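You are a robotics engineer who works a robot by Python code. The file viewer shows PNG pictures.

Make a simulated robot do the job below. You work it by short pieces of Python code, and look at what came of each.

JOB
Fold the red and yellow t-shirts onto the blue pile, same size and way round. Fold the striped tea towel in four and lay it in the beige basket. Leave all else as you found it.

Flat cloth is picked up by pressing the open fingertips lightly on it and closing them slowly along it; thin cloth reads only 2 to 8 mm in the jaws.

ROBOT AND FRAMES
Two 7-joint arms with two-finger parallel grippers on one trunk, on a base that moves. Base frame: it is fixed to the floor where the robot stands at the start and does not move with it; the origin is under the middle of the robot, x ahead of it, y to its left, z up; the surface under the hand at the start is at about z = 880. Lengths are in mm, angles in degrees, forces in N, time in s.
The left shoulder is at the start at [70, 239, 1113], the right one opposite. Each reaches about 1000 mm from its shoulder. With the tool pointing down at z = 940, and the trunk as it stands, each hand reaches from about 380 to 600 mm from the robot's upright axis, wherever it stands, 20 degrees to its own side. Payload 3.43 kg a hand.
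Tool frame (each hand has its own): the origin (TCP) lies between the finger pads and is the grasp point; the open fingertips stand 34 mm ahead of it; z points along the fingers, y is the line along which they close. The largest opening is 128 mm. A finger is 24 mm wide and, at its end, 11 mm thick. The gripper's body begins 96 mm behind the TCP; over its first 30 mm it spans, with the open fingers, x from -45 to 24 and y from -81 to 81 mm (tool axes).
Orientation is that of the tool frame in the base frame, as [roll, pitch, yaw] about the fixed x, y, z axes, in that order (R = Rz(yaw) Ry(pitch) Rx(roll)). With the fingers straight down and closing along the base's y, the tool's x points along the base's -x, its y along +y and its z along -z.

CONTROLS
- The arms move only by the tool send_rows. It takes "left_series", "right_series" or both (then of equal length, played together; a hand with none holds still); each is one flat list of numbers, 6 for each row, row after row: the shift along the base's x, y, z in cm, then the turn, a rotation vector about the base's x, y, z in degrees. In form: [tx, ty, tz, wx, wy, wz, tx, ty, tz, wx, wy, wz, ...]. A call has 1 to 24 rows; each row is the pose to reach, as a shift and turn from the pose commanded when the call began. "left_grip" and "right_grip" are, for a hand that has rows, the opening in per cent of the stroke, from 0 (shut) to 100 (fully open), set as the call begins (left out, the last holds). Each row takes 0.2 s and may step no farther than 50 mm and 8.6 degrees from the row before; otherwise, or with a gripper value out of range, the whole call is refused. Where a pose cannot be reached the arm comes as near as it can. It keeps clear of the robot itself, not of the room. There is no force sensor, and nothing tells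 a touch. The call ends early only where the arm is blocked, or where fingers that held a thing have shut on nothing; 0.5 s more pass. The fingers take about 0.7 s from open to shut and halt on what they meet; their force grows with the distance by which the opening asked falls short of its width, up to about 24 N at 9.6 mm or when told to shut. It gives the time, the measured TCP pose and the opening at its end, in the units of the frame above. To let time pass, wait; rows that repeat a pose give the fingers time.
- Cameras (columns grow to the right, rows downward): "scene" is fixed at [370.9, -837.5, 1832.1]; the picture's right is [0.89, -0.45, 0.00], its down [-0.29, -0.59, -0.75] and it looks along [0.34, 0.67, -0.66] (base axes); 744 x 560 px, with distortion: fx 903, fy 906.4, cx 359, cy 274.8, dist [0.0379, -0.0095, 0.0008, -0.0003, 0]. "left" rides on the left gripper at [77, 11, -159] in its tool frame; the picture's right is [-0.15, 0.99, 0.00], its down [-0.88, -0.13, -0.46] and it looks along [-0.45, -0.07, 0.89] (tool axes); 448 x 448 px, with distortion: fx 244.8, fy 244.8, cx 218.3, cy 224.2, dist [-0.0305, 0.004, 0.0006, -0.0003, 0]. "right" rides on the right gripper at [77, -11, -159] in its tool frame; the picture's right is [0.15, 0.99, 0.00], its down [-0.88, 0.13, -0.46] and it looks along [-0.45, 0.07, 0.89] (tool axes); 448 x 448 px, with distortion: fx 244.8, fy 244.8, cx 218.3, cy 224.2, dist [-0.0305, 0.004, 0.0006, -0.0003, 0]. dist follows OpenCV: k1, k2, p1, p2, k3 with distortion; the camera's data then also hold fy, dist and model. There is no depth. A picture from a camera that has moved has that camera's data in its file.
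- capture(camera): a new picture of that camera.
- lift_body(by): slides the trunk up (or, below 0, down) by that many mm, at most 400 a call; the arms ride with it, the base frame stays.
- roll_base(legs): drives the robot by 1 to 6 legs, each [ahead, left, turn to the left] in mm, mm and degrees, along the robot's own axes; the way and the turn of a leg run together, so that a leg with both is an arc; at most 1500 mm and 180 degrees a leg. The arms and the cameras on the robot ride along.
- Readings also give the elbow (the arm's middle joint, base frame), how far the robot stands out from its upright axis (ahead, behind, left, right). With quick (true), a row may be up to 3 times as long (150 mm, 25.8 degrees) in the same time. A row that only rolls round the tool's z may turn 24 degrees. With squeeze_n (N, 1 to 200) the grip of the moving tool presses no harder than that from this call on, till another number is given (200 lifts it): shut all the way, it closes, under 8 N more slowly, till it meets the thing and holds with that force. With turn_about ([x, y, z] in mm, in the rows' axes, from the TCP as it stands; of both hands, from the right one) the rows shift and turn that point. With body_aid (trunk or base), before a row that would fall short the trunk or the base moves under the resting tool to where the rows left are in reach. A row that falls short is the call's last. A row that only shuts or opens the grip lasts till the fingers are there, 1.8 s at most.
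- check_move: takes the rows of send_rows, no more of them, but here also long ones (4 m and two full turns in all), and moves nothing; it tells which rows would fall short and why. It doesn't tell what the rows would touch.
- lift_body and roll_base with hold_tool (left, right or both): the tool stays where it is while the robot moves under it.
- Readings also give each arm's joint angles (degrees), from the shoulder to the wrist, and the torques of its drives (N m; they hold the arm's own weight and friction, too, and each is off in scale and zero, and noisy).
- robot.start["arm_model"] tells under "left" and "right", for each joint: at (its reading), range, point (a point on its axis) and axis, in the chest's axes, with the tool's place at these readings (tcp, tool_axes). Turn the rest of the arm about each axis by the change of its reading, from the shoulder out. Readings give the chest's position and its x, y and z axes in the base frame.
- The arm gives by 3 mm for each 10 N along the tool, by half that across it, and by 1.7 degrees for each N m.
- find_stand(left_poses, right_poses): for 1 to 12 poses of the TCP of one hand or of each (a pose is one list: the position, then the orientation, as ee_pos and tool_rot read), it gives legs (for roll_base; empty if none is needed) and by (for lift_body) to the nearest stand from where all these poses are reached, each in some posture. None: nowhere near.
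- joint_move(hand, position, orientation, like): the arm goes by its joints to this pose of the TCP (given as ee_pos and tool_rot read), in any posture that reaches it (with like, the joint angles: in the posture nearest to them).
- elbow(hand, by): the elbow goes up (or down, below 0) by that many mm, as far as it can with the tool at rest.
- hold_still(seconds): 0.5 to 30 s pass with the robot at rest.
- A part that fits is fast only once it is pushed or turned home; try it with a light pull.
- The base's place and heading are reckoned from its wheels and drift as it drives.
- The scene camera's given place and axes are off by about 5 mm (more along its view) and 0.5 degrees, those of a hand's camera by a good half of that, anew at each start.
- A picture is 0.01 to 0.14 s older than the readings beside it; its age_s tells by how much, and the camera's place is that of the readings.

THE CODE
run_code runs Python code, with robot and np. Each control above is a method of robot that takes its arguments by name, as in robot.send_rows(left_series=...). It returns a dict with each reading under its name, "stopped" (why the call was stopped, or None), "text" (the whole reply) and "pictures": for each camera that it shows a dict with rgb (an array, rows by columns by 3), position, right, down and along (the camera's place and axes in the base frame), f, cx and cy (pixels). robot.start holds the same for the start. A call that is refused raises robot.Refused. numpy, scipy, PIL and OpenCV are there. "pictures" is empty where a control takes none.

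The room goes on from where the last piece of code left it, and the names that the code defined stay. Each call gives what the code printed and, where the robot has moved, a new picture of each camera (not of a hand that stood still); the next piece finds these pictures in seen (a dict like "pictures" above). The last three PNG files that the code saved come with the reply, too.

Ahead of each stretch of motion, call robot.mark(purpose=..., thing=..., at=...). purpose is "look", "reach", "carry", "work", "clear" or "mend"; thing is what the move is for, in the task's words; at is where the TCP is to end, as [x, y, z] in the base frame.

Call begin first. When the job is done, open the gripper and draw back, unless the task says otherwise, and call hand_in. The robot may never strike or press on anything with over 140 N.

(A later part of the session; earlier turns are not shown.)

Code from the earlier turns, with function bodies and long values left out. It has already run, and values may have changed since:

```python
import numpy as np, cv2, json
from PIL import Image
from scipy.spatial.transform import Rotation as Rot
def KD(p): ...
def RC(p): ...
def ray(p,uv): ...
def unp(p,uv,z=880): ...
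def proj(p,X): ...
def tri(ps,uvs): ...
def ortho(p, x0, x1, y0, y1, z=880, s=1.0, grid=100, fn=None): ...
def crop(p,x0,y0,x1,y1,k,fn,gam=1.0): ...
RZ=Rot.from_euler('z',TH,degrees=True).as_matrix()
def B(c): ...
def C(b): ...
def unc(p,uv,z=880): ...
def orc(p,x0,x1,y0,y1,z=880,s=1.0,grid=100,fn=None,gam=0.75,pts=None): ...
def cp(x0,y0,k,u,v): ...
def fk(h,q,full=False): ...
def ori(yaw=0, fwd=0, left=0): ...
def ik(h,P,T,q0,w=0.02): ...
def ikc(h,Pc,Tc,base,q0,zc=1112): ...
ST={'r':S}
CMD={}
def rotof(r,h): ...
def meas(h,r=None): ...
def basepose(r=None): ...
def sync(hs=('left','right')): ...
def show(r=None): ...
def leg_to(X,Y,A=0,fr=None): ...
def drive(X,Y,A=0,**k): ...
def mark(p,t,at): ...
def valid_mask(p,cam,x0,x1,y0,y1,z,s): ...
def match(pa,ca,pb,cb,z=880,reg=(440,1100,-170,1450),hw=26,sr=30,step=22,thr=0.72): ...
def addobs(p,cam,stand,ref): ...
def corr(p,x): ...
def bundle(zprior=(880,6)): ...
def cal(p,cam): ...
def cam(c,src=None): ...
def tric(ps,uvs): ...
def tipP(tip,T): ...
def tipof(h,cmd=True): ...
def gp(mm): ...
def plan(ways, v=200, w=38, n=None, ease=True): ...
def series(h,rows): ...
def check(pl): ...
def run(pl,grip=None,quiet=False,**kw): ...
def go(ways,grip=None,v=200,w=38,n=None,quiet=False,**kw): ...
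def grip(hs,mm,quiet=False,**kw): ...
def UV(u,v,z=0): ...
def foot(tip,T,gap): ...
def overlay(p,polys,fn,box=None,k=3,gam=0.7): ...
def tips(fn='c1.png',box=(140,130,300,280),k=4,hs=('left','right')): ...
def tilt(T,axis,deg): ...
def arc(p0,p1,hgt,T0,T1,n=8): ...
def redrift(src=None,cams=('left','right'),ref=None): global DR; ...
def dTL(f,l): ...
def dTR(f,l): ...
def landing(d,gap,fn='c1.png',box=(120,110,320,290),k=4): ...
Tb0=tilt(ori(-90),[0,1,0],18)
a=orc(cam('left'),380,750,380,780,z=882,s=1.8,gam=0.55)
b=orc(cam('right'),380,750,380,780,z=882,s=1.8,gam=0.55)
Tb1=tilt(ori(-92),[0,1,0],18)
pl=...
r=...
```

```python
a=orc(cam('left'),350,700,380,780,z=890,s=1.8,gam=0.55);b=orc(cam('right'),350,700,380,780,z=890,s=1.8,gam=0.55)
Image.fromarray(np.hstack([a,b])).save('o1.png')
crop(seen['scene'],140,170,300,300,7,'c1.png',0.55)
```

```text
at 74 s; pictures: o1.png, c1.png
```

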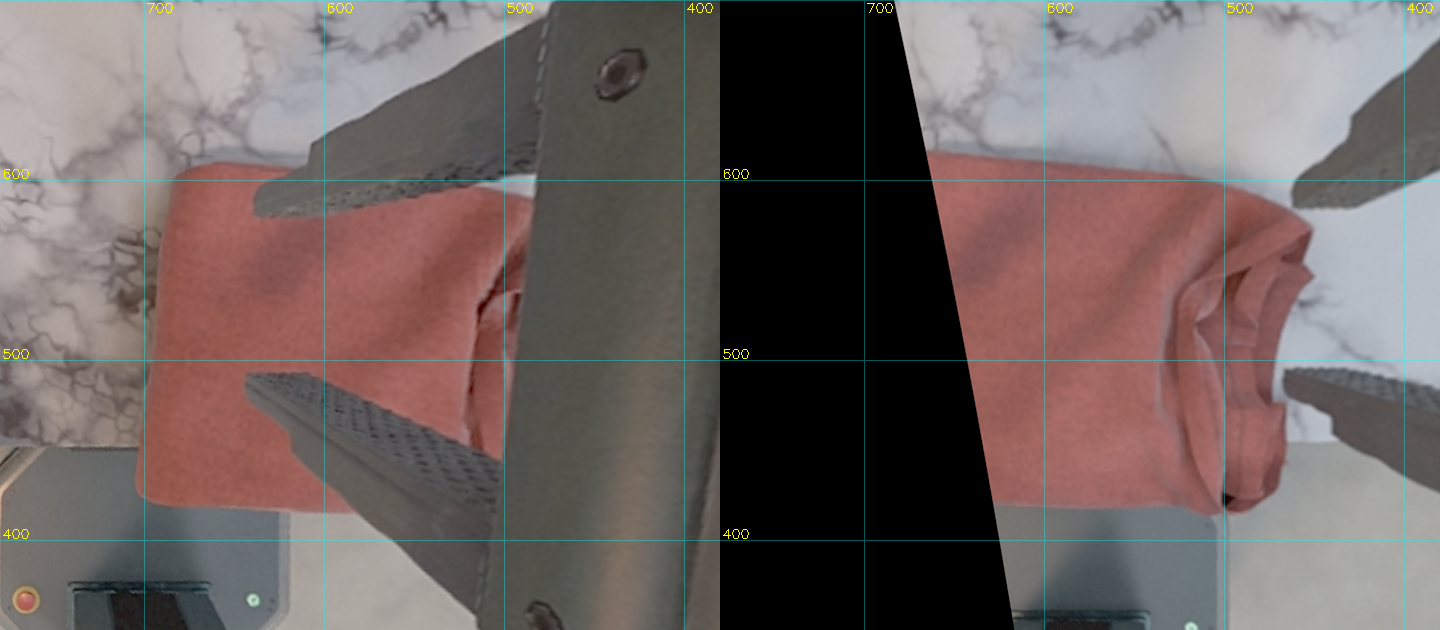

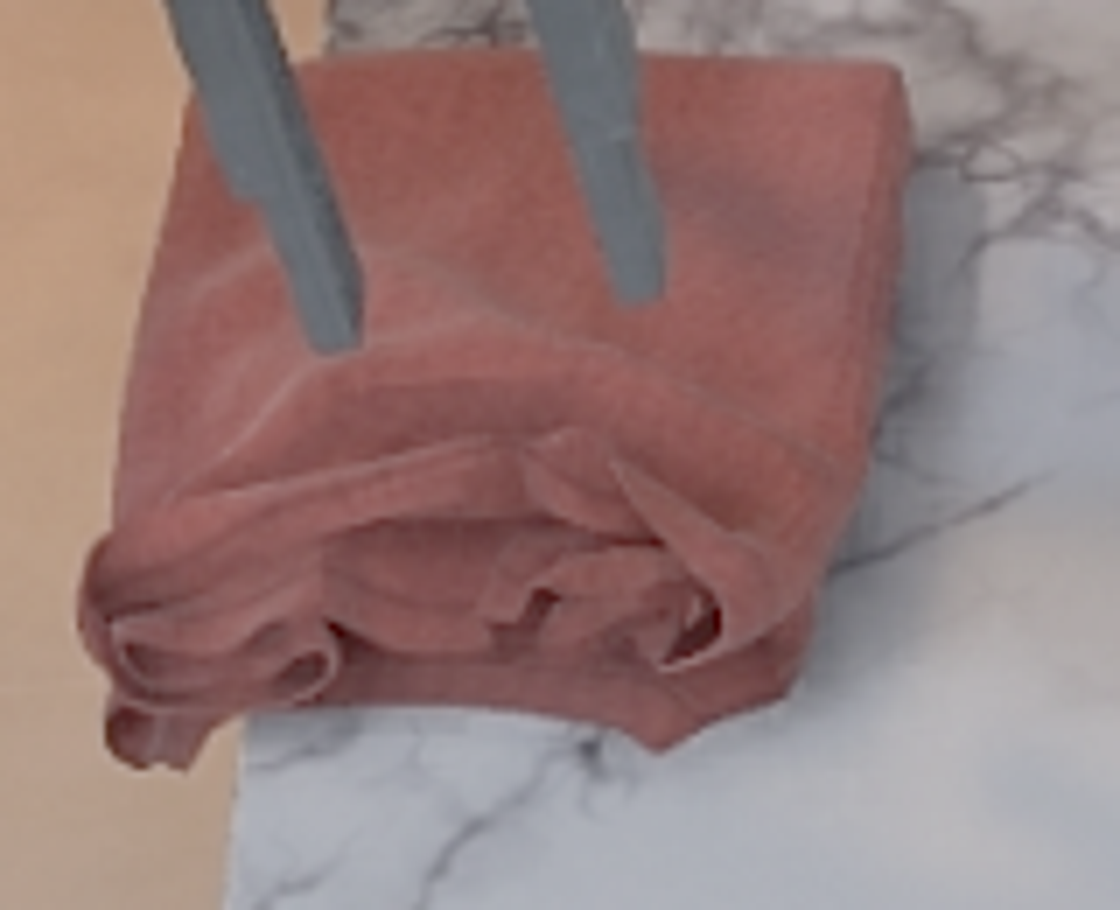

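```python
def TF(f): return tilt(ori(-90),[0,1,0],-f)
flip=[((395,895),80),((449,893),80),((440,960),55),((408,1045),12),((420,968),-5),((500,950),-25),((570,906),-38),((595,940),-34)]
def scan(base,zc,path,ys,verbose=True):
    worst=0
    for h in('left','right'):
        q=ST['r'][h+'_joint angles']
        for (x,z),f in path:
            T=TF(f); q,e,a=ikc(h,tipP([x,ys[h],z],T),T,base,q,zc); worst=max(worst,e+a*5)
            if verbose: print(h,x,z,f,q.round(0),round(e,1),round(a,1))
    return worst
ys={'left':677,'right':508}
for bx in(-70,-40,-10):
    for zc in(1112,1180,1250): print(bx,zc,round(scan((bx,592,0),zc,[((350,985),8),((380,930),45)]+flip,ys,False),1))
scan((-30,592,0),1230,[((350,985),8),((380,930),45)]+flip,ys)
```

```text
-70 1112 110.3
-70 1180 117.2
-70 1250 281.2
-40 1112 140.5
-40 1180 139.3
-40 1250 285.5
-10 1112 172.4
-10 1180 165.9
-10 1250 175.8
left 350 985 8 [ 114.   22. -110.  141.   90.  -70.   26.] 9.1 1.4
left 380 930 45 [ 115.  -20. -139.  141.   54.  -81.   81.] 64.0 7.7
left 395 895 80 [ 101.  -20. -144.  141.   44. -112.   88.] 68.5 17.7
left 449 893 80 [ 101.  -18. -144.  137.   41. -112.   83.] 61.3 15.0
left 440 960 55 [ 117.  -19. -144.  141.   45.  -87.   84.] 50.8 5.4
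left 408 1045 12 [ 124.   25. -113.  136.   96.  -67.   16.] 0.0 0.0
left 420 968 -5 [ 111.   25. -115.  123.  104.  -67.   -1.] 0.0 0.0
left 500 950 -25 [  99.   21. -110.   89.  122.  -85.  -29.] 0.0 0.0
left 570 906 -38 [  88.    8. -110.   50.  126. -103.  -50.] 0.0 0.0
left 595 940 -34 [  91.    8. -109.   48.  125. -104.  -51.] 0.0 0.0
right 350 985 8 [ 114.   22. -111.  141.  -90.   69.   26.] 9.3 1.4
right 380 930 45 [  90.    1. -120.  141. -132.  112.   56.] 64.3 7.8
right 395 895 80 [ 101.  -20. -144.  141. -136.  112.   88.] 68.6 17.7
right 449 893 80 [ 101.  -17. -144.  137. -139.  112.   83.] 61.4 15.1
right 440 960 55 [  96.    3. -126.  141. -142.  112.   56.] 51.1 5.4
right 408 1045 12 [103.  29. -89. 136. -88.  90.  18.] 0.0 0.0
right 420 968 -5 [ 93.  30. -92. 123. -83.  87.   3.] 0.0 0.0
right 500 950 -25 [ 86.  23. -90.  89. -70.  98. -23.] 0.0 0.0
right 570 906 -38 [ 81.  10. -92.  50. -69. 111. -46.] 0.0 0.0
right 595 940 -34 [ 85.   9. -91.  49. -70. 111. -47.] 0.0 0.0
at 74 s; pictures: none, as the robot has not moved
```

```python
def TF(f,h,toe=22): return tilt(tilt(ori(-90),[1,0,0],-toe if h=='left' else toe),[0,1,0],-f)
def scan(base,zc,path,ys,verbose=True,toe=22,q0=None):
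    worst=0
    for h in('left','right'):
        q=q0[h] if q0 else ST['r'][h+'_joint angles']
        for (x,z),f in path:
            T=TF(f,h,toe); q,e,a=ikc(h,tipP([x,ys[h],z],T),T,base,q,zc); worst=max(worst,e+a*5)
            if verbose: print(h,x,z,f,q.round(0),round(e,1),round(a,1))
    return worst
for bx in(-220,-160,-100):
    for zc in(1020,1112,1200):
        pre=[((390+bx,985),8),((330+bx/3,930),45)]
        print(bx,zc,round(scan((bx,592,0),zc,[((395,930),45)]+flip[:5],ys,False),1))
```

```text
-220 1020 26.8
-220 1112 0.2
-220 1200 0.1
-160 1020 84.8
-160 1112 34.7
-160 1200 3.3
-100 1020 155.5
-100 1112 88.5
-100 1200 70.9
at 74 s; pictures: none, as the robot has not moved
```

```python
scan((-215,592,0),1112,[((260,970),35),((395,900),80)]+flip[1:5],ys)
mark('reach','red t-shirt',tipP([449,677,893],TF(80,'left')))
r=drive(-215,592)
pl=plan({h:[([300,ys[h],965],TF(50,h,14)),([385,ys[h],898],TF(80,h))] for h in ys},v=180,w=40)
r=check(pl)
if 'every row' in r['text']: r=run(pl,grip=92)
```

```text
left 260 970 35 [ 139.   33. -133.  141.   66.  -37.   20.] 35.3 5.1
left 395 900 80 [  95.   34. -135.  139.  -23.  -84.   33.] 0.0 0.0
left 449 893 80 [  97.   34. -134.  130.  -22.  -75.   36.] 0.0 0.0
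left 440 960 55 [ 123.   34. -135.  131.   21.  -48.   35.] 0.0 0.0
left 408 1045 12 [115.  37. -99. 103. 110. -68. -28.] 0.0 0.0
left 420 968 -5 [106.  32. -99.  88. 120. -75. -37.] 0.0 0.0
right 260 970 35 [  98.   44.  -82.  141. -107.   76.    3.] 35.5 5.1
right 395 900 80 [   4.  -17.    1.  139. -161.   70. -114.] 0.1 0.0
right 449 893 80 [  10.  -16.    2.  130. -160.   66. -115.] 0.0 0.0
right 440 960 55 [  36.   -1.  -10.  131. -161.  108.  -75.] 0.0 0.0
right 408 1045 12 [ 77.  24. -39. 103. -98. 112. -23.] 0.0 0.0
right 420 968 -5 [ 73.  22. -43.  88. -93. 112. -28.] 0.0 0.0
t 76.4 stopped None base [-204.7  595.7   -0.8] chest z 1111.7
  left [ 186.6  633.8 1019.8] zdir [ 0.14 -0.   -0.99] ydir [ 0.99 -0.01  0.14] gap 56.3 q [126, 21, -99, 133, 110, -74, 17] err [0. 0. 0.]
  right [ 175.1  459.6 1018.4] zdir [ 0.14 -0.   -0.99] ydir [ 0.99 -0.01  0.14] gap 56.5 q [134, 34, -110, 142, -69, 69, 8] err [0. 0. 0.]
left hand would fall short: row 3, 4, 5, 6, 7, 8, 9, 10 (row 3: joint 4 at its end (1 is at the shoulder); short by 6.0 mm and 3.0 degrees; another posture of the arm reaches the last pose; with body_aid the robot looks for a place from which the rows are in reach)
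right hand would fall short: row 2, 3, 4, 5, 6, 7, 8, 9, 10 (row 2: joint 4 at its end (1 is at the shoulder); short by 6.0 mm and 3.0 degrees; another posture of the arm reaches the last pose; with body_aid the robot looks for a place from which the rows are in reach)
at 76 s; pictures: scene, right, left
```

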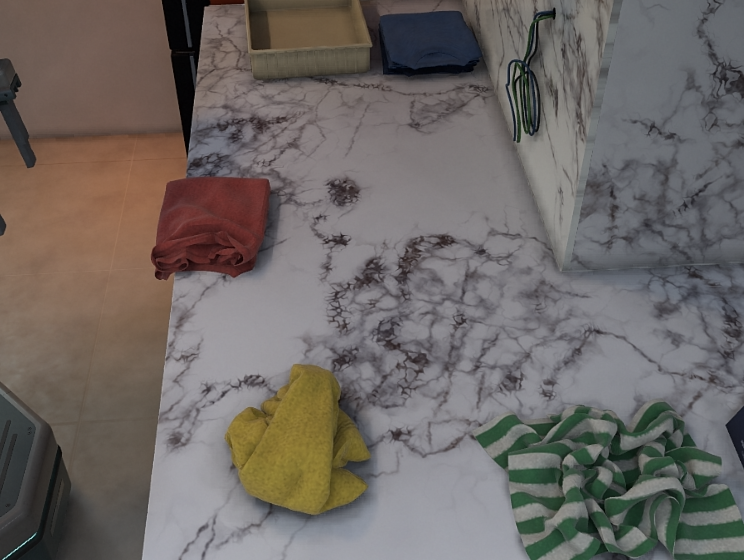

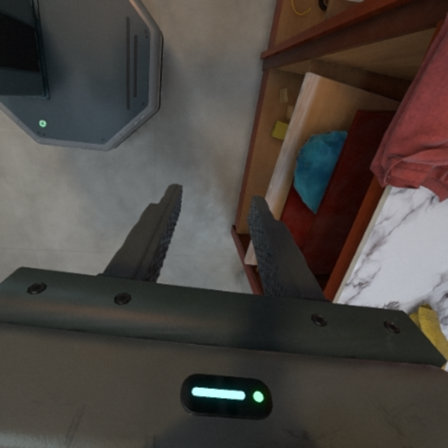

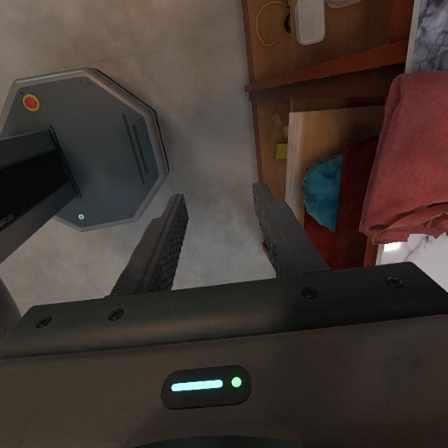

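```python
def TF(f,h,toe=22):
    return tilt(tilt(ori(-90 if h=='left' else 90),[1,0,0],-toe if h=='left' else toe),[0,1,0],-f)
bp=basepose(); zc=ST['r']['chest position'][2]
def fkc(h,q,base=None,zc_=None):
    base=basepose() if base is None else base; z=zc_ or ST['r']['chest position'][2]
    P,T,pts,_=fk(h,q,True); Rb=Rot.from_euler('z',base[2],degrees=True).as_matrix(); o=np.array([base[0],base[1],z])
    return Rb@(P+[5,0,0])+o,Rb@T,(pts+[5,0,0])@Rb.T+o
Tt=TF(72,'right',25); tipR=np.array([385,490,925.])
q1,e,a=ikc('right',tipP(tipR,Tt),Tt,bp,[100,34,-133,135,-20,-75,33],zc); print(q1.round(0),e,a)
q0=np.array(ST['r']['right_joint angles'])
for s in np.linspace(0,1,7):
    P,T,pts=fkc('right',q0+(q1-q0)*s); print((P+34*T[:,2]).round(0),'elbow',pts[3].round(0))
pl=plan({'left':[([290,690,985],TF(22,'left',12)),([372,690,945],TF(55,'left',24)),([390,682,900],TF(80,'left',25))]},v=180,w=40)
r=check(pl)
```

```text
[  93.   47. -120.  141.  -11.  -65.   22.] 15.861670693650288 0.9387026032490519
[175. 459. 988.] elbow [ 133.  141. 1367.]
[118. 547. 969.] elbow [ 155.  125. 1326.]
[106. 624. 998.] elbow [ 171.  111. 1283.]
[ 154.  668. 1036.] elbow [ 180.   96. 1239.]
[ 246.  662. 1044.] elbow [ 183.   83. 1196.]
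[ 343.  601. 1002.] elbow [ 180.   69. 1153.]
[400. 491. 919.] elbow [ 171.   57. 1112.]
left hand would fall short: row 8, 9, 10, 11, 12 (row 8: joint 4 at its end (1 is at the shoulder); short by 17.0 mm and 7.0 degrees; another posture of the arm reaches the last pose; with body_aid the robot looks for a place from which the rows are in reach)
at 76 s; pictures: scene
```

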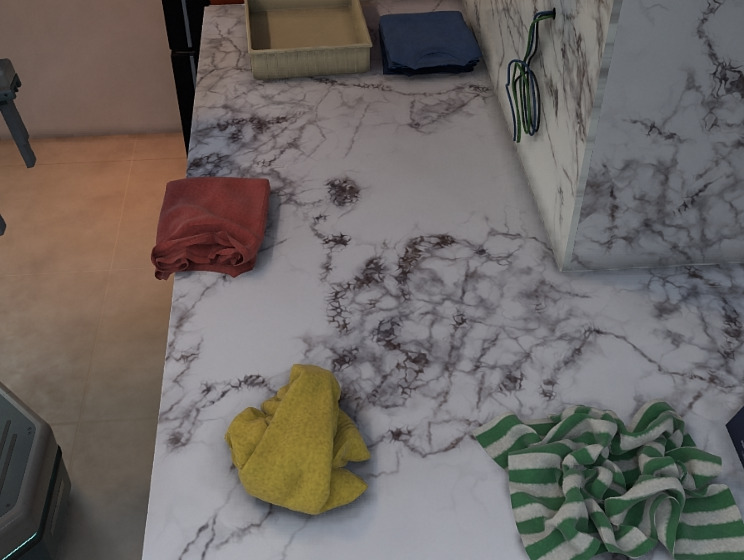

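```python
pl=plan({'left':[([285,672,975],TF(26,'left',12)),([376,677,952],TF(50,'left',20)),([402,677,932],TF(72,'left',22)),([392,677,897],TF(80,'left',22))]},v=180,w=40)
r=check(pl)
def jmove(h,tip,T,like=None):
    k=dict(hand=h,position=[float(x) for x in B(tipP(tip,T))],orientation=[float(x) for x in Rot.from_matrix(RZ@T).as_euler('xyz',degrees=True)])
    if like is not None: k['like']=[float(x) for x in like]
    r=robot.joint_move(**k); ST['r']=r; CMD[h]=(tipP(tip,T),T); show(); return r
if 'every row' in r['text']:
    r=run(pl,grip=92)
    Tt=TF(80,'right',22); tipR=np.array([385,508,897.])
    q1,e,a=ikc('right',tipP(tipR,Tt),Tt,bp,ST['r']['left_joint angles'],zc); print(q1.round(0),e,a)
    for s in np.linspace(0,1,7):
        P,T,pts=fkc('right',q0+(q1-q0)*s); print((P+34*T[:,2]).round(0),'elbow',pts[3].round(0))
```

```text
every row is in reach
t 79.1 stopped None base [-204.7  595.7   -0.8] chest z 1112.0
  left [361.4 690.6 902.3] zdir [ 0.91 -0.38 -0.16] ydir [ 0.18 -0.    0.98] gap 92.3 q [83, 41, -121, 141, -24, -82, 20] err [ 0.4  0.9 -0.2]
  right [ 176.1  460.1 1018.1] zdir [ 0.14 -0.   -0.99] ydir [ 0.99 -0.01  0.14] gap 56.5 q [134, 34, -110, 142, -69, 69, 8] err [ 1.   0.5 -0.3]
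[  83.   40. -121.  141.  -25.  -81.   20.] 0.0001044913504229265 3.2698230863537696e-05
[175. 459. 988.] elbow [ 133.  141. 1368.]
[119. 560. 963.] elbow [ 165.  132. 1321.]
[106. 645. 991.] elbow [ 189.  125. 1270.]
[ 154.  692. 1027.] elbow [ 204.  117. 1217.]
[ 246.  685. 1032.] elbow [ 211.  109. 1162.]
[338. 620. 984.] elbow [ 209.  102. 1108.]
[385. 508. 897.] elbow [ 199.   95. 1056.]
at 79 s; pictures: scene, left
```

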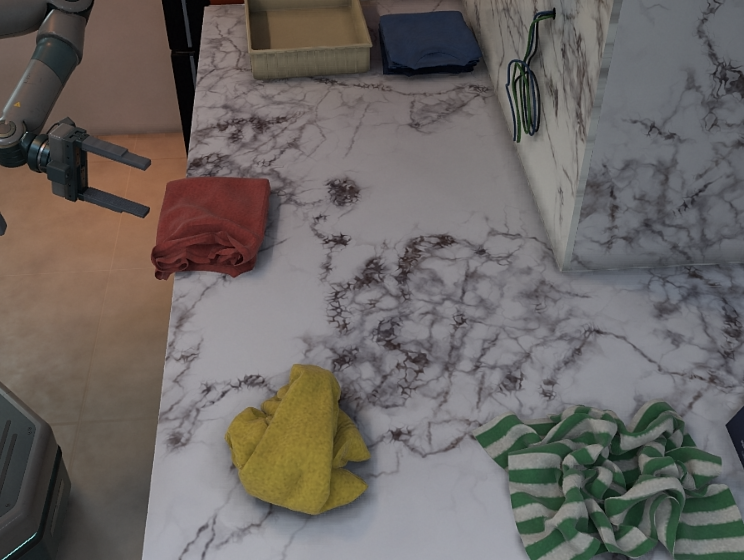

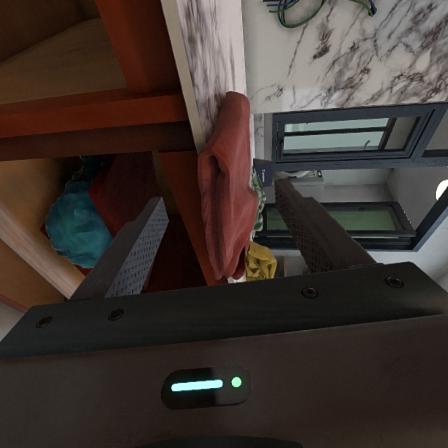

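```python
try:
    r=jmove('right',tipR,Tt,q1)
except robot.Refused as e: print('refused',e)
```

```text
t 83.9 stopped None base [-204.7  595.7   -0.8] chest z 1111.5
  left [361.7 690.7 902.3] zdir [ 0.91 -0.38 -0.16] ydir [ 0.18 -0.    0.98] gap 92.3 q [83, 41, -121, 142, -24, -82, 20] err [ 0.7  1.  -0.2]
  right [354.  495.5 902.6] zdir [ 0.91  0.37 -0.16] ydir [-0.17 -0.   -0.98] gap 56.5 q [79, 42, -115, 142, -24, -81, 15] err [0.  0.2 0.1]
at 84 s; pictures: scene, right
```

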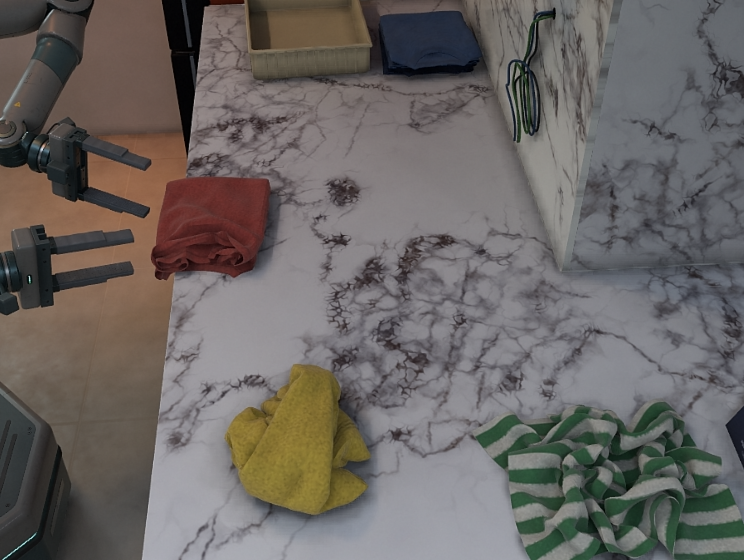

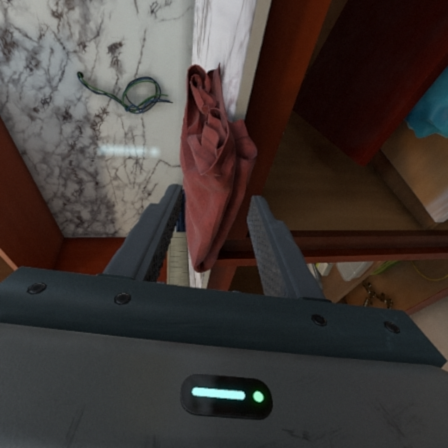

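```python
def fingers(h):
    p,T=meas(h); g=ST['r'][h+'_finger_gap']; return foot(p+34*T[:,2],T,g)
overlay(cam('scene'),fingers('left')+fingers('right')+[[[454,300,880],[454,1000,880]]],'c1.png',(60,130,290,310),6)
edge=[[[454,y,880]] for y in range(400,801,25)]
Image.fromarray(np.hstack([overlay(cam('left'),edge,None,(120,0,320,300),4),overlay(cam('right'),edge,None,(120,0,320,300),4)])).save('c2.png')
print(tric([cam('right'),cam('scene')],[(255,152),cp(140,170,7,125,762)]))
```

```text
(array([425.4, 481.3, 858.9]), [array([ 0.2, -0.1]), array([-0. , -0.1])])
at 84 s; pictures: c1.png, c2.png
```

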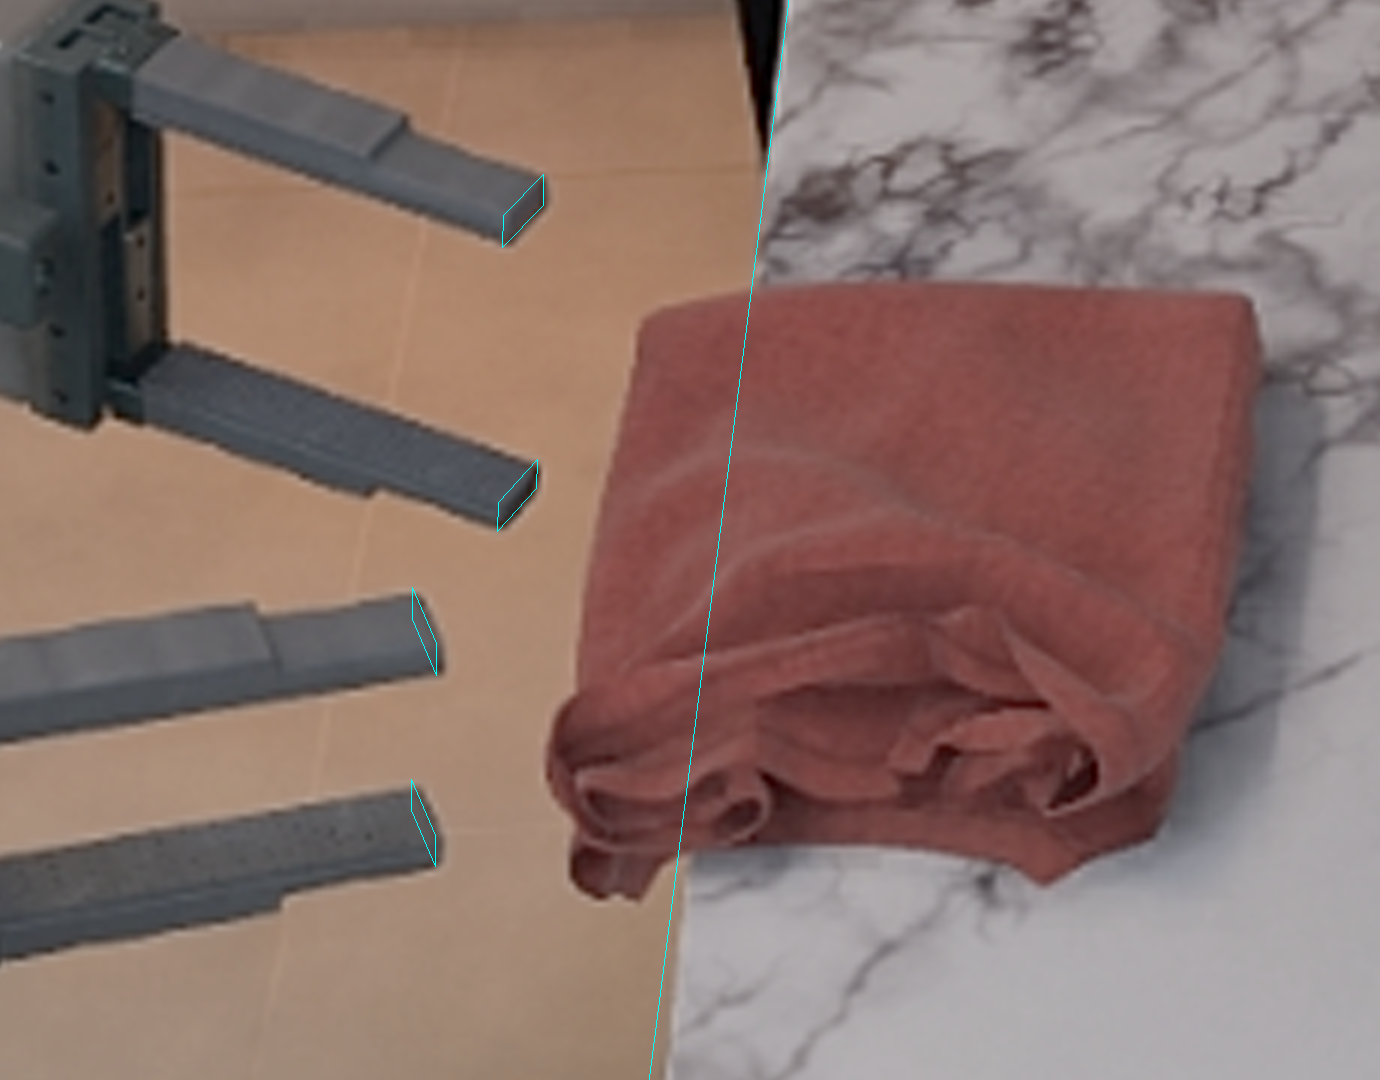

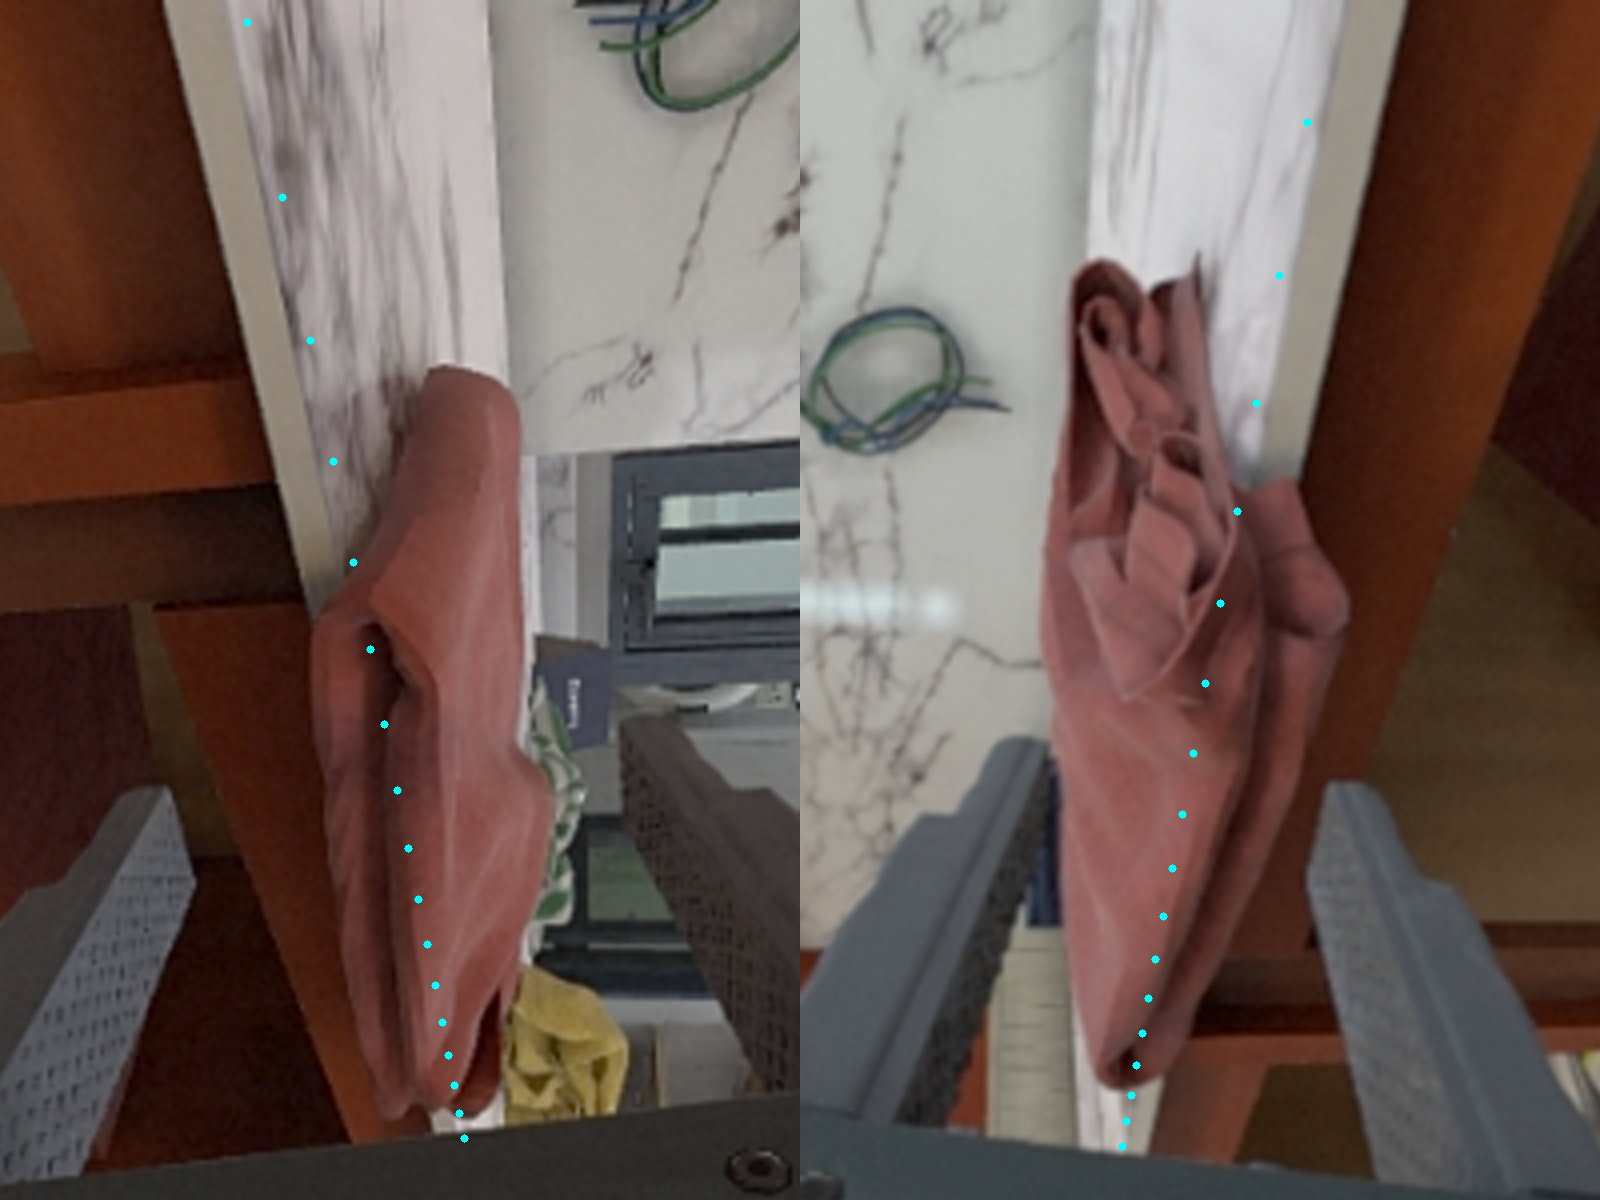

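```python
ys={'left':678,'right':520}
r=go({h:[([405,ys[h]+(8 if h=='left' else -8),890],TF(80,h)),([445,ys[h],890],TF(80,h))] for h in ys},grip=100,v=70)
r=grip(['left','right'],0,squeeze_n=20)
```

```text
t 85.3 stopped None base [-204.7  595.7   -0.8] chest z 1111.2
  left [414.8 691.5 894.8] zdir [ 0.91 -0.38 -0.17] ydir [ 0.18 -0.    0.98] gap 100.3 q [86, 41, -120, 133, -22, -74, 23] err [ 0.8  0.7 -0.7]
  right [413.8 507.3 895.3] zdir [ 0.91  0.37 -0.16] ydir [-0.18 -0.   -0.98] gap 100.3 q [81, 40, -114, 132, -21, -73, 18] err [-0.1 -0.  -0.2]
t 88.5 stopped None base [-204.7  595.7   -0.8] chest z 1111.2
  left [414.8 691.2 894.9] zdir [ 0.91 -0.38 -0.16] ydir [ 0.18 -0.    0.98] gap 7.2 q [85, 41, -120, 133, -22, -74, 23] err [ 0.8  0.4 -0.6]
  right [413.8 508.1 895.3] zdir [ 0.91  0.37 -0.17] ydir [-0.18 -0.   -0.98] gap 8.9 q [81, 40, -114, 132, -21, -73, 18] err [-0.2  0.8 -0.2]
at 89 s; pictures: scene, right, left
```

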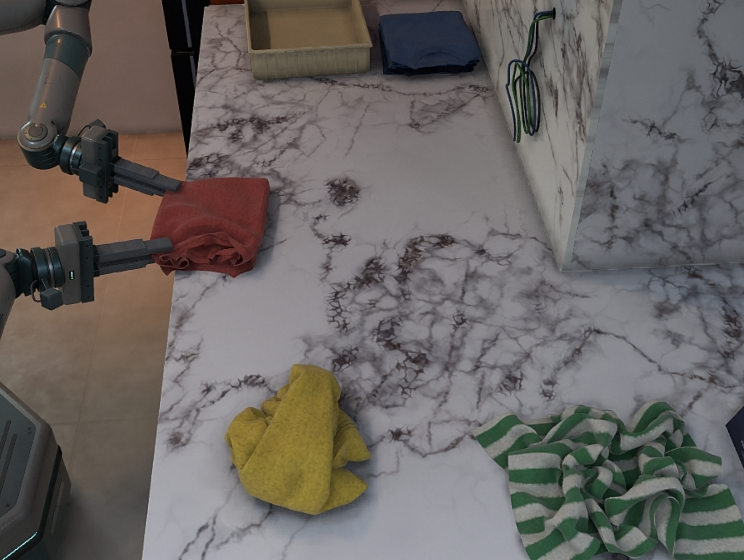

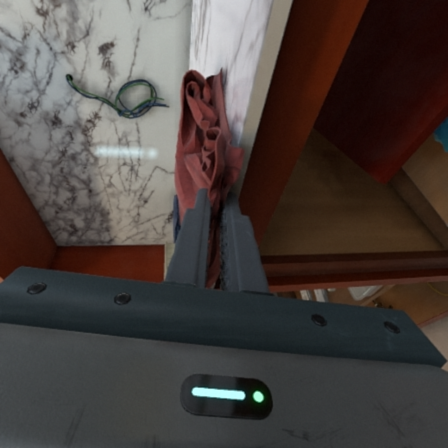

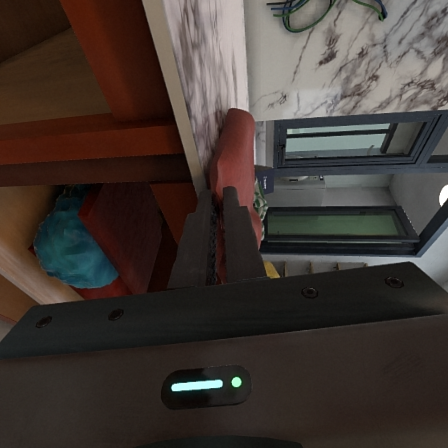

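```python
for fe in(-20,-15,-10,-5):
    path=[((452,915),72),((440,975),50),((412,1030),22),((398,1048),10),((412,985),2),((470,968),-5),((530,945),fe),((562,922),fe)]
    pl=plan({h:[([x,ys[h],z],TF(f,h)) for (x,z),f in path] for h in ys},v=130,w=34)
    print(fe,len(pl['left'])); r=check(pl)
    if 'every row' in r['text']: break
```

```text
-20 20
left hand would fall short: row 19, 20 (row 19: the arm is stretched; short by 4.0 mm and 0.0 degrees; no clear posture reaches the last pose from here; it does with the base 100.0 mm ahead and 0.0 to the left; it does with the tool turned by [-7.0, -27.0, 11.0] degrees about the base axes; with body_aid the robot looks for a place from which the rows are in reach)
right hand would fall short: row 19, 20 (row 19: the arm is stretched; short by 10.0 mm and 0.0 degrees; no clear posture reaches the last pose from here; it does with the base 100.0 mm ahead and 0.0 to the left; it does with the tool turned by [-14.0, -24.0, -11.0] degrees about the base axes; with body_aid the robot looks for a place from which the rows are in reach)
-15 20
every row is in reach
at 89 s; pictures: scene
```

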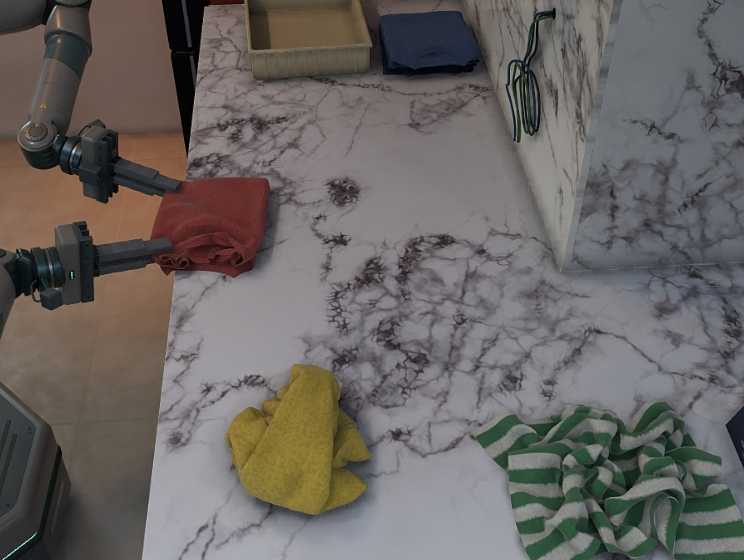

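```python
mark('work','red t-shirt',tipP([562,ys['left'],922],TF(-15,'left')))
r=go({h:[([x,ys[h],z],TF(f,h)) for (x,z),f in path[:4]] for h in ys},v=130,w=34,squeeze_n=200)
```

```text
t 91.4 stopped None base [-204.7  595.7   -0.8] chest z 1112.4
  left [ 393.4  691.2 1078.4] zdir [ 0.16 -0.37 -0.91] ydir [ 0.99 -0.    0.17] gap 7.0 q [127, 37, -113, 106, 120, -60, -31] err [ 0.9  0.5 -0.6]
  right [ 393.   508.1 1078.9] zdir [ 0.16  0.37 -0.91] ydir [-0.99  0.   -0.17] gap 8.8 q [121, 36, -104, 105, 116, -64, -27] err [ 0.5  0.8 -0.1]
at 91 s; pictures: scene, right, left
```

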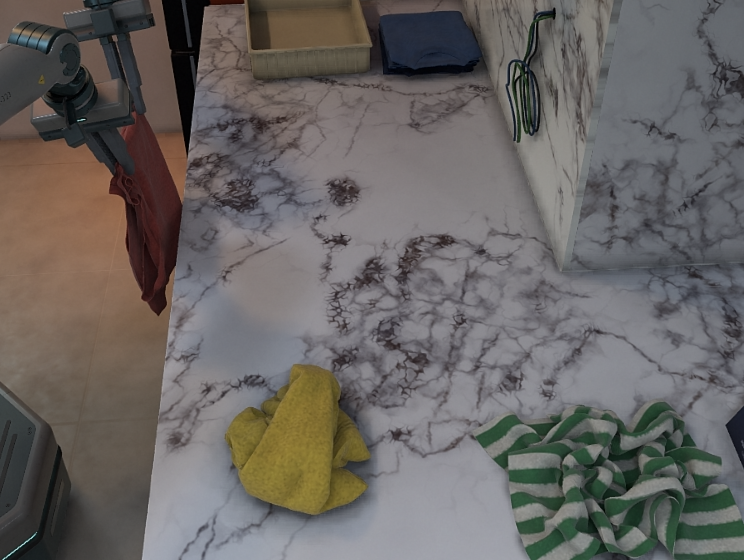

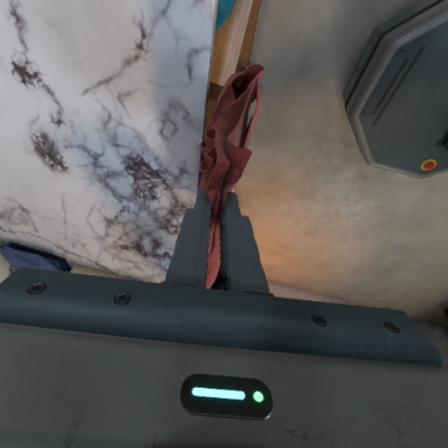

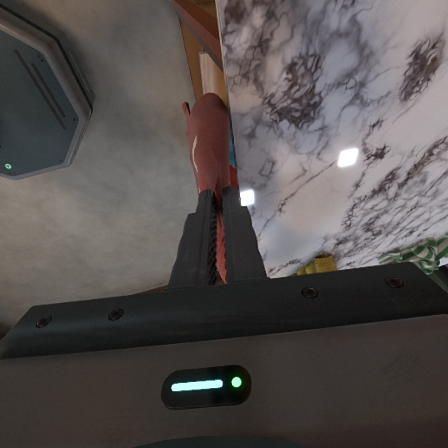

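```python
crop(seen['scene'],80,100,220,330,5,'c1.png',0.5)
Image.fromarray(np.hstack([overlay(cam('left'),[],None,(160,50,290,220),6,.5),overlay(cam('right'),[],None,(170,50,300,220),6,.5)])).save('c2.png')
print(tric([cam('right'),cam('scene')],[(260,66),(158,314)]))
```

```text
(array([405.9, 489.6, 768.7]), [array([-4.1,  0.9]), array([-3.5,  1.4])])
at 91 s; pictures: c1.png, c2.png
```

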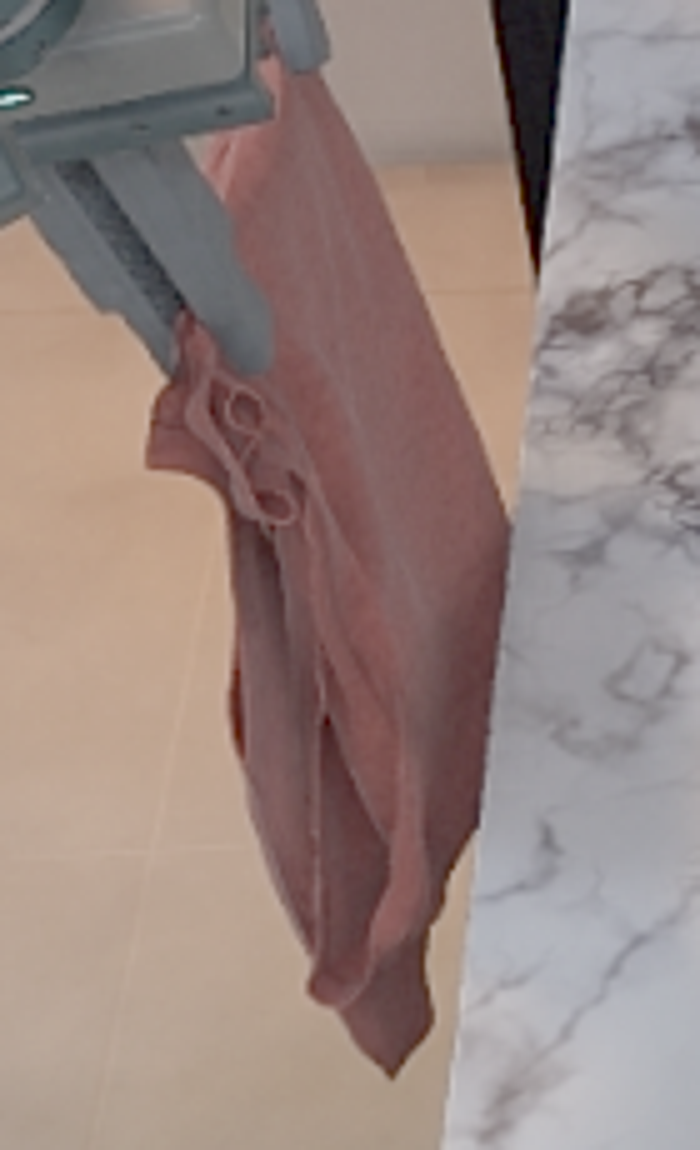

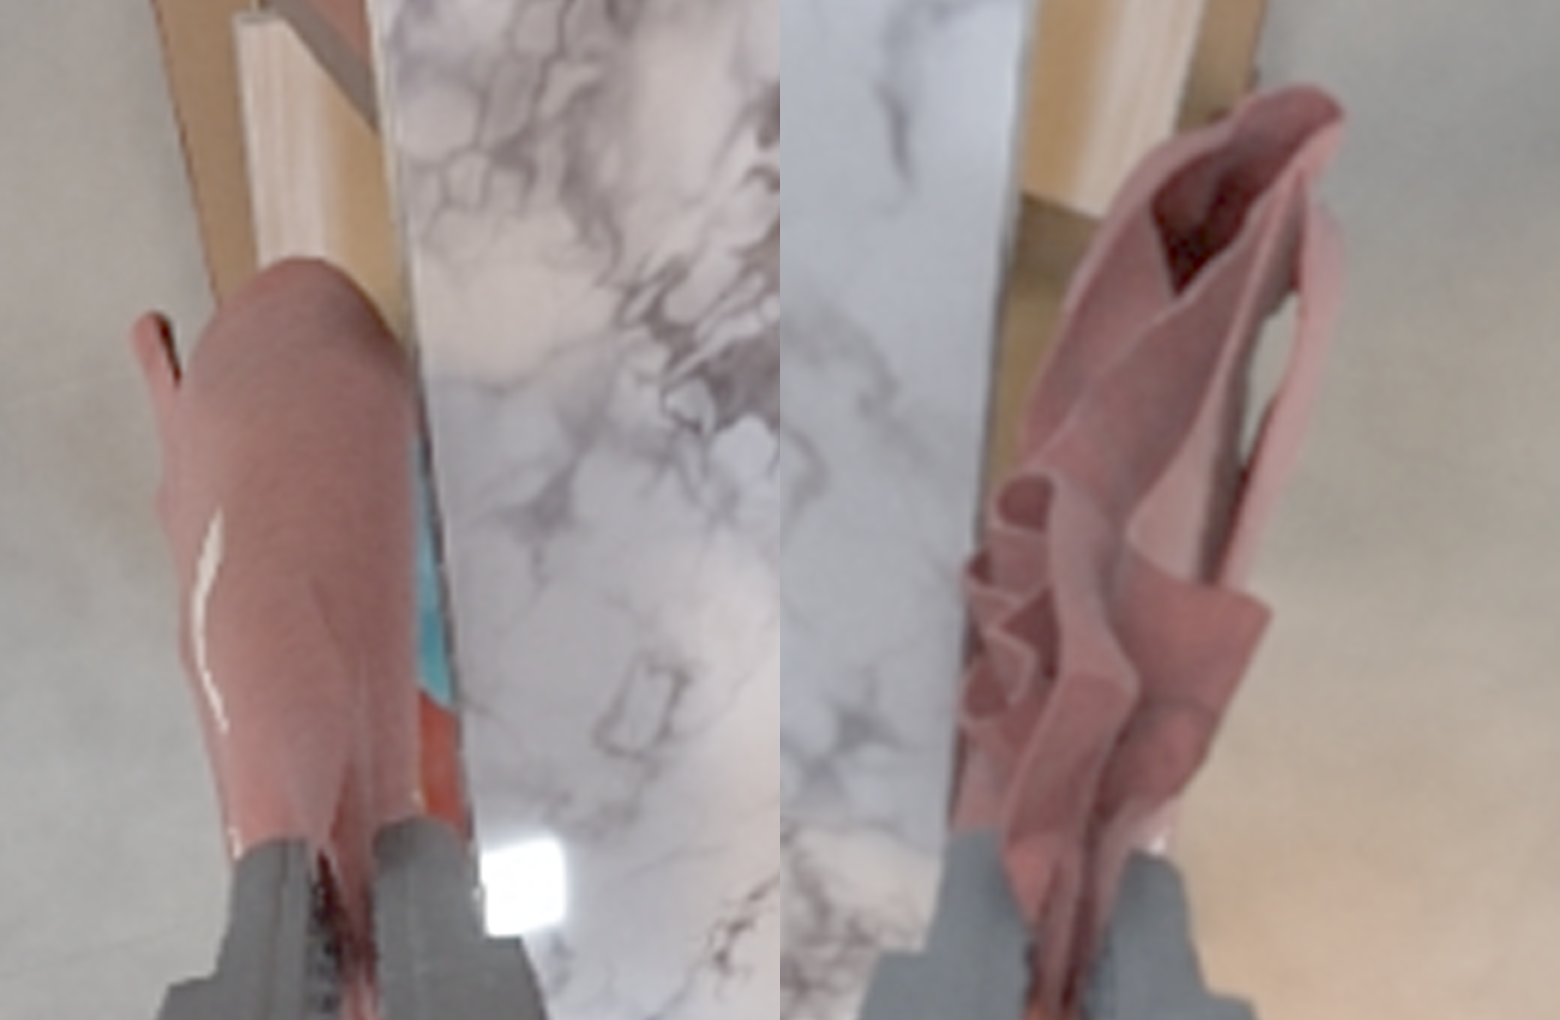

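```python
def onX(p,uv,X):
    d=C(ray(p,uv));o=C(p['position']); return o+d*((X-o[0])/d[:,0])[:,None]
s_=cam('scene')
for X in (385,405,425): print(X,onX(s_,[cp(80,100,5,*u) for u in[(392,1078),(330,1005),(243,762),(505,520),(150,465)]],X).round(0).tolist())
print(tric([cam('right'),s_],[cp(170,50,6,1310-780,88),cp(80,100,5,330,1005)]))
print(tric([cam('left'),s_],[cp(160,50,6,150,313),cp(80,100,5,330,1005)]))
print(tric([cam('left'),cam('right')],[cp(160,50,6,150,313),cp(170,50,6,1310-780,88)]))
print(tric([cam('right'),s_],[cp(170,50,6,1270-780,605),cp(80,100,5,150,465)]))
for X in (405,425): print(onX(cam('left'),[cp(160,50,6,300,258)],X))
redrift()
```

```text
385 [[385.0, 600.0, 664.0], [385.0, 535.0, 762.0], [385.0, 495.0, 906.0], [385.0, 1025.0, 604.0], [385.0, 469.0, 1042.0]]
405 [[405.0, 517.0, 742.0], [405.0, 457.0, 834.0], [405.0, 420.0, 968.0], [405.0, 914.0, 686.0], [405.0, 395.0, 1095.0]]
425 [[425.0, 435.0, 820.0], [425.0, 379.0, 905.0], [425.0, 344.0, 1030.0], [425.0, 804.0, 768.0], [425.0, 321.0, 1148.0]]
(array([401. , 472.6, 819.3]), [array([ 0.1, -0. ]), array([ 0.1, -0. ])])
(array([382.9, 622. , 685.3]), [array([-8.7,  4.5]), array([10.7, -1.7])])
(array([413.4, 554.7, 498.6]), [array([ 1.6, -0.3]), array([1.7, 0.4])])
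(array([ 382.7,  469.4, 1040.7]), [array([-3. ,  0.8]), array([-1.3,  0.7])])
[[ 405.          763.71639027 1039.21823518]]
[[425.         710.7976332  897.02841334]]
n 575 extra drift [ 4.   -3.71  0.54] median [ 6. -4.]
DR [-1.05 -8.84 -0.43]
at 91 s; pictures: none, as the robot has not moved
```

```python
mark('mend','red t-shirt',tipP([570,ys['left'],908],TF(45,'left')))
pl=plan({h:[([400,ys[h],1120],TF(12,h)),([440,ys[h],1200],TF(22,h))] for h in ys},v=160,w=34)
r=check(pl)
if 'every row' in r['text']: r=run(pl)
```

```text
every row is in reach
t 93.3 stopped None base [-204.7  595.7   -0.8] chest z 1112.1
  left [ 429.1  691.1 1228.7] zdir [ 0.34 -0.37 -0.86] ydir [0.93 0.   0.37] gap 7.0 q [136, 34, -108, 94, 122, -67, -36] err [ 0.9  0.4 -0.5]
  right [ 429.   507.3 1229.1] zdir [ 0.34  0.38 -0.86] ydir [-0.93 -0.   -0.37] gap 8.8 q [130, 33, -99, 93, 117, -71, -34] err [ 0.8  0.  -0.1]
at 93 s; pictures: scene, right, left
```

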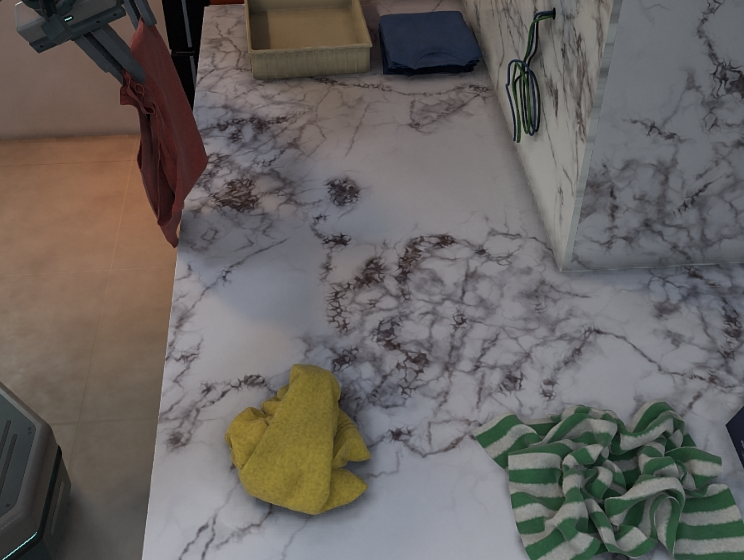

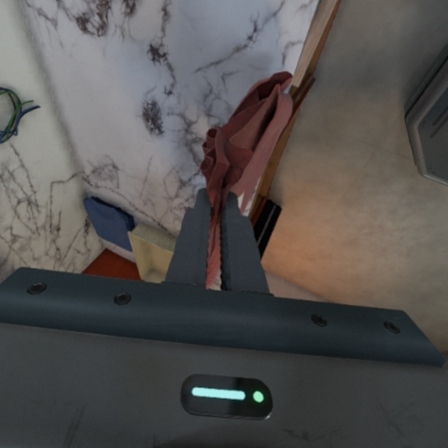

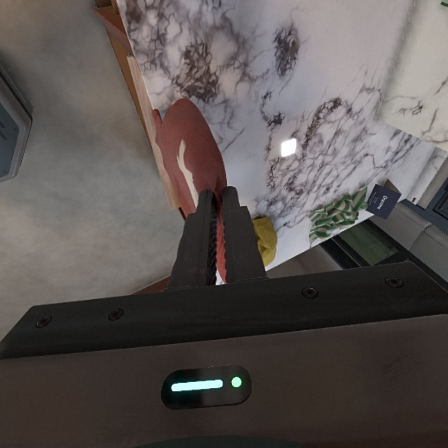

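```python
r=drive(25,596)
ys={h:tipof(h)[1] for h in ys}
path2=[((835,1190),22),((800,1110),22),((690,990),26),((610,925),32),((570,906),36)]
pl=plan({h:[([x,ys[h],z],TF(f,h)) for (x,z),f in path2] for h in ys},v=170,w=34)
r=check(pl)
if 'every row' in r['text']: r=run(pl)
```

```text
t 97.7 stopped None base [ 26.7 596.4   0.6] chest z 1112.2
  left [ 657.5  705.5 1228.9] zdir [ 0.36 -0.37 -0.86] ydir [0.93 0.02 0.37] gap 7.0 q [136, 34, -108, 94, 122, -67, -36] err [0. 0. 0.]
  right [ 660.8  522.2 1229.3] zdir [ 0.34  0.38 -0.86] ydir [-0.93 -0.02 -0.37] gap 8.8 q [130, 33, -99, 93, 117, -71, -34] err [0. 0. 0.]
every row is in reach
t 102.6 stopped None base [ 26.7 596.4   0.6] chest z 1112.2
  left [551.8 705.6 931.8] zdir [ 0.54 -0.38 -0.75] ydir [0.81 0.   0.59] gap 7.0 q [115, 42, -121, 141, 46, -53, 20] err [ 0.4 -0.2  0.3]
  right [551.9 522.8 931.5] zdir [ 0.55  0.37 -0.75] ydir [-0.81  0.   -0.59] gap 8.8 q [109, 40, -113, 141, 47, -60, 21] err [ 0.4  0.4 -0. ]
at 103 s; pictures: scene, right, left
```

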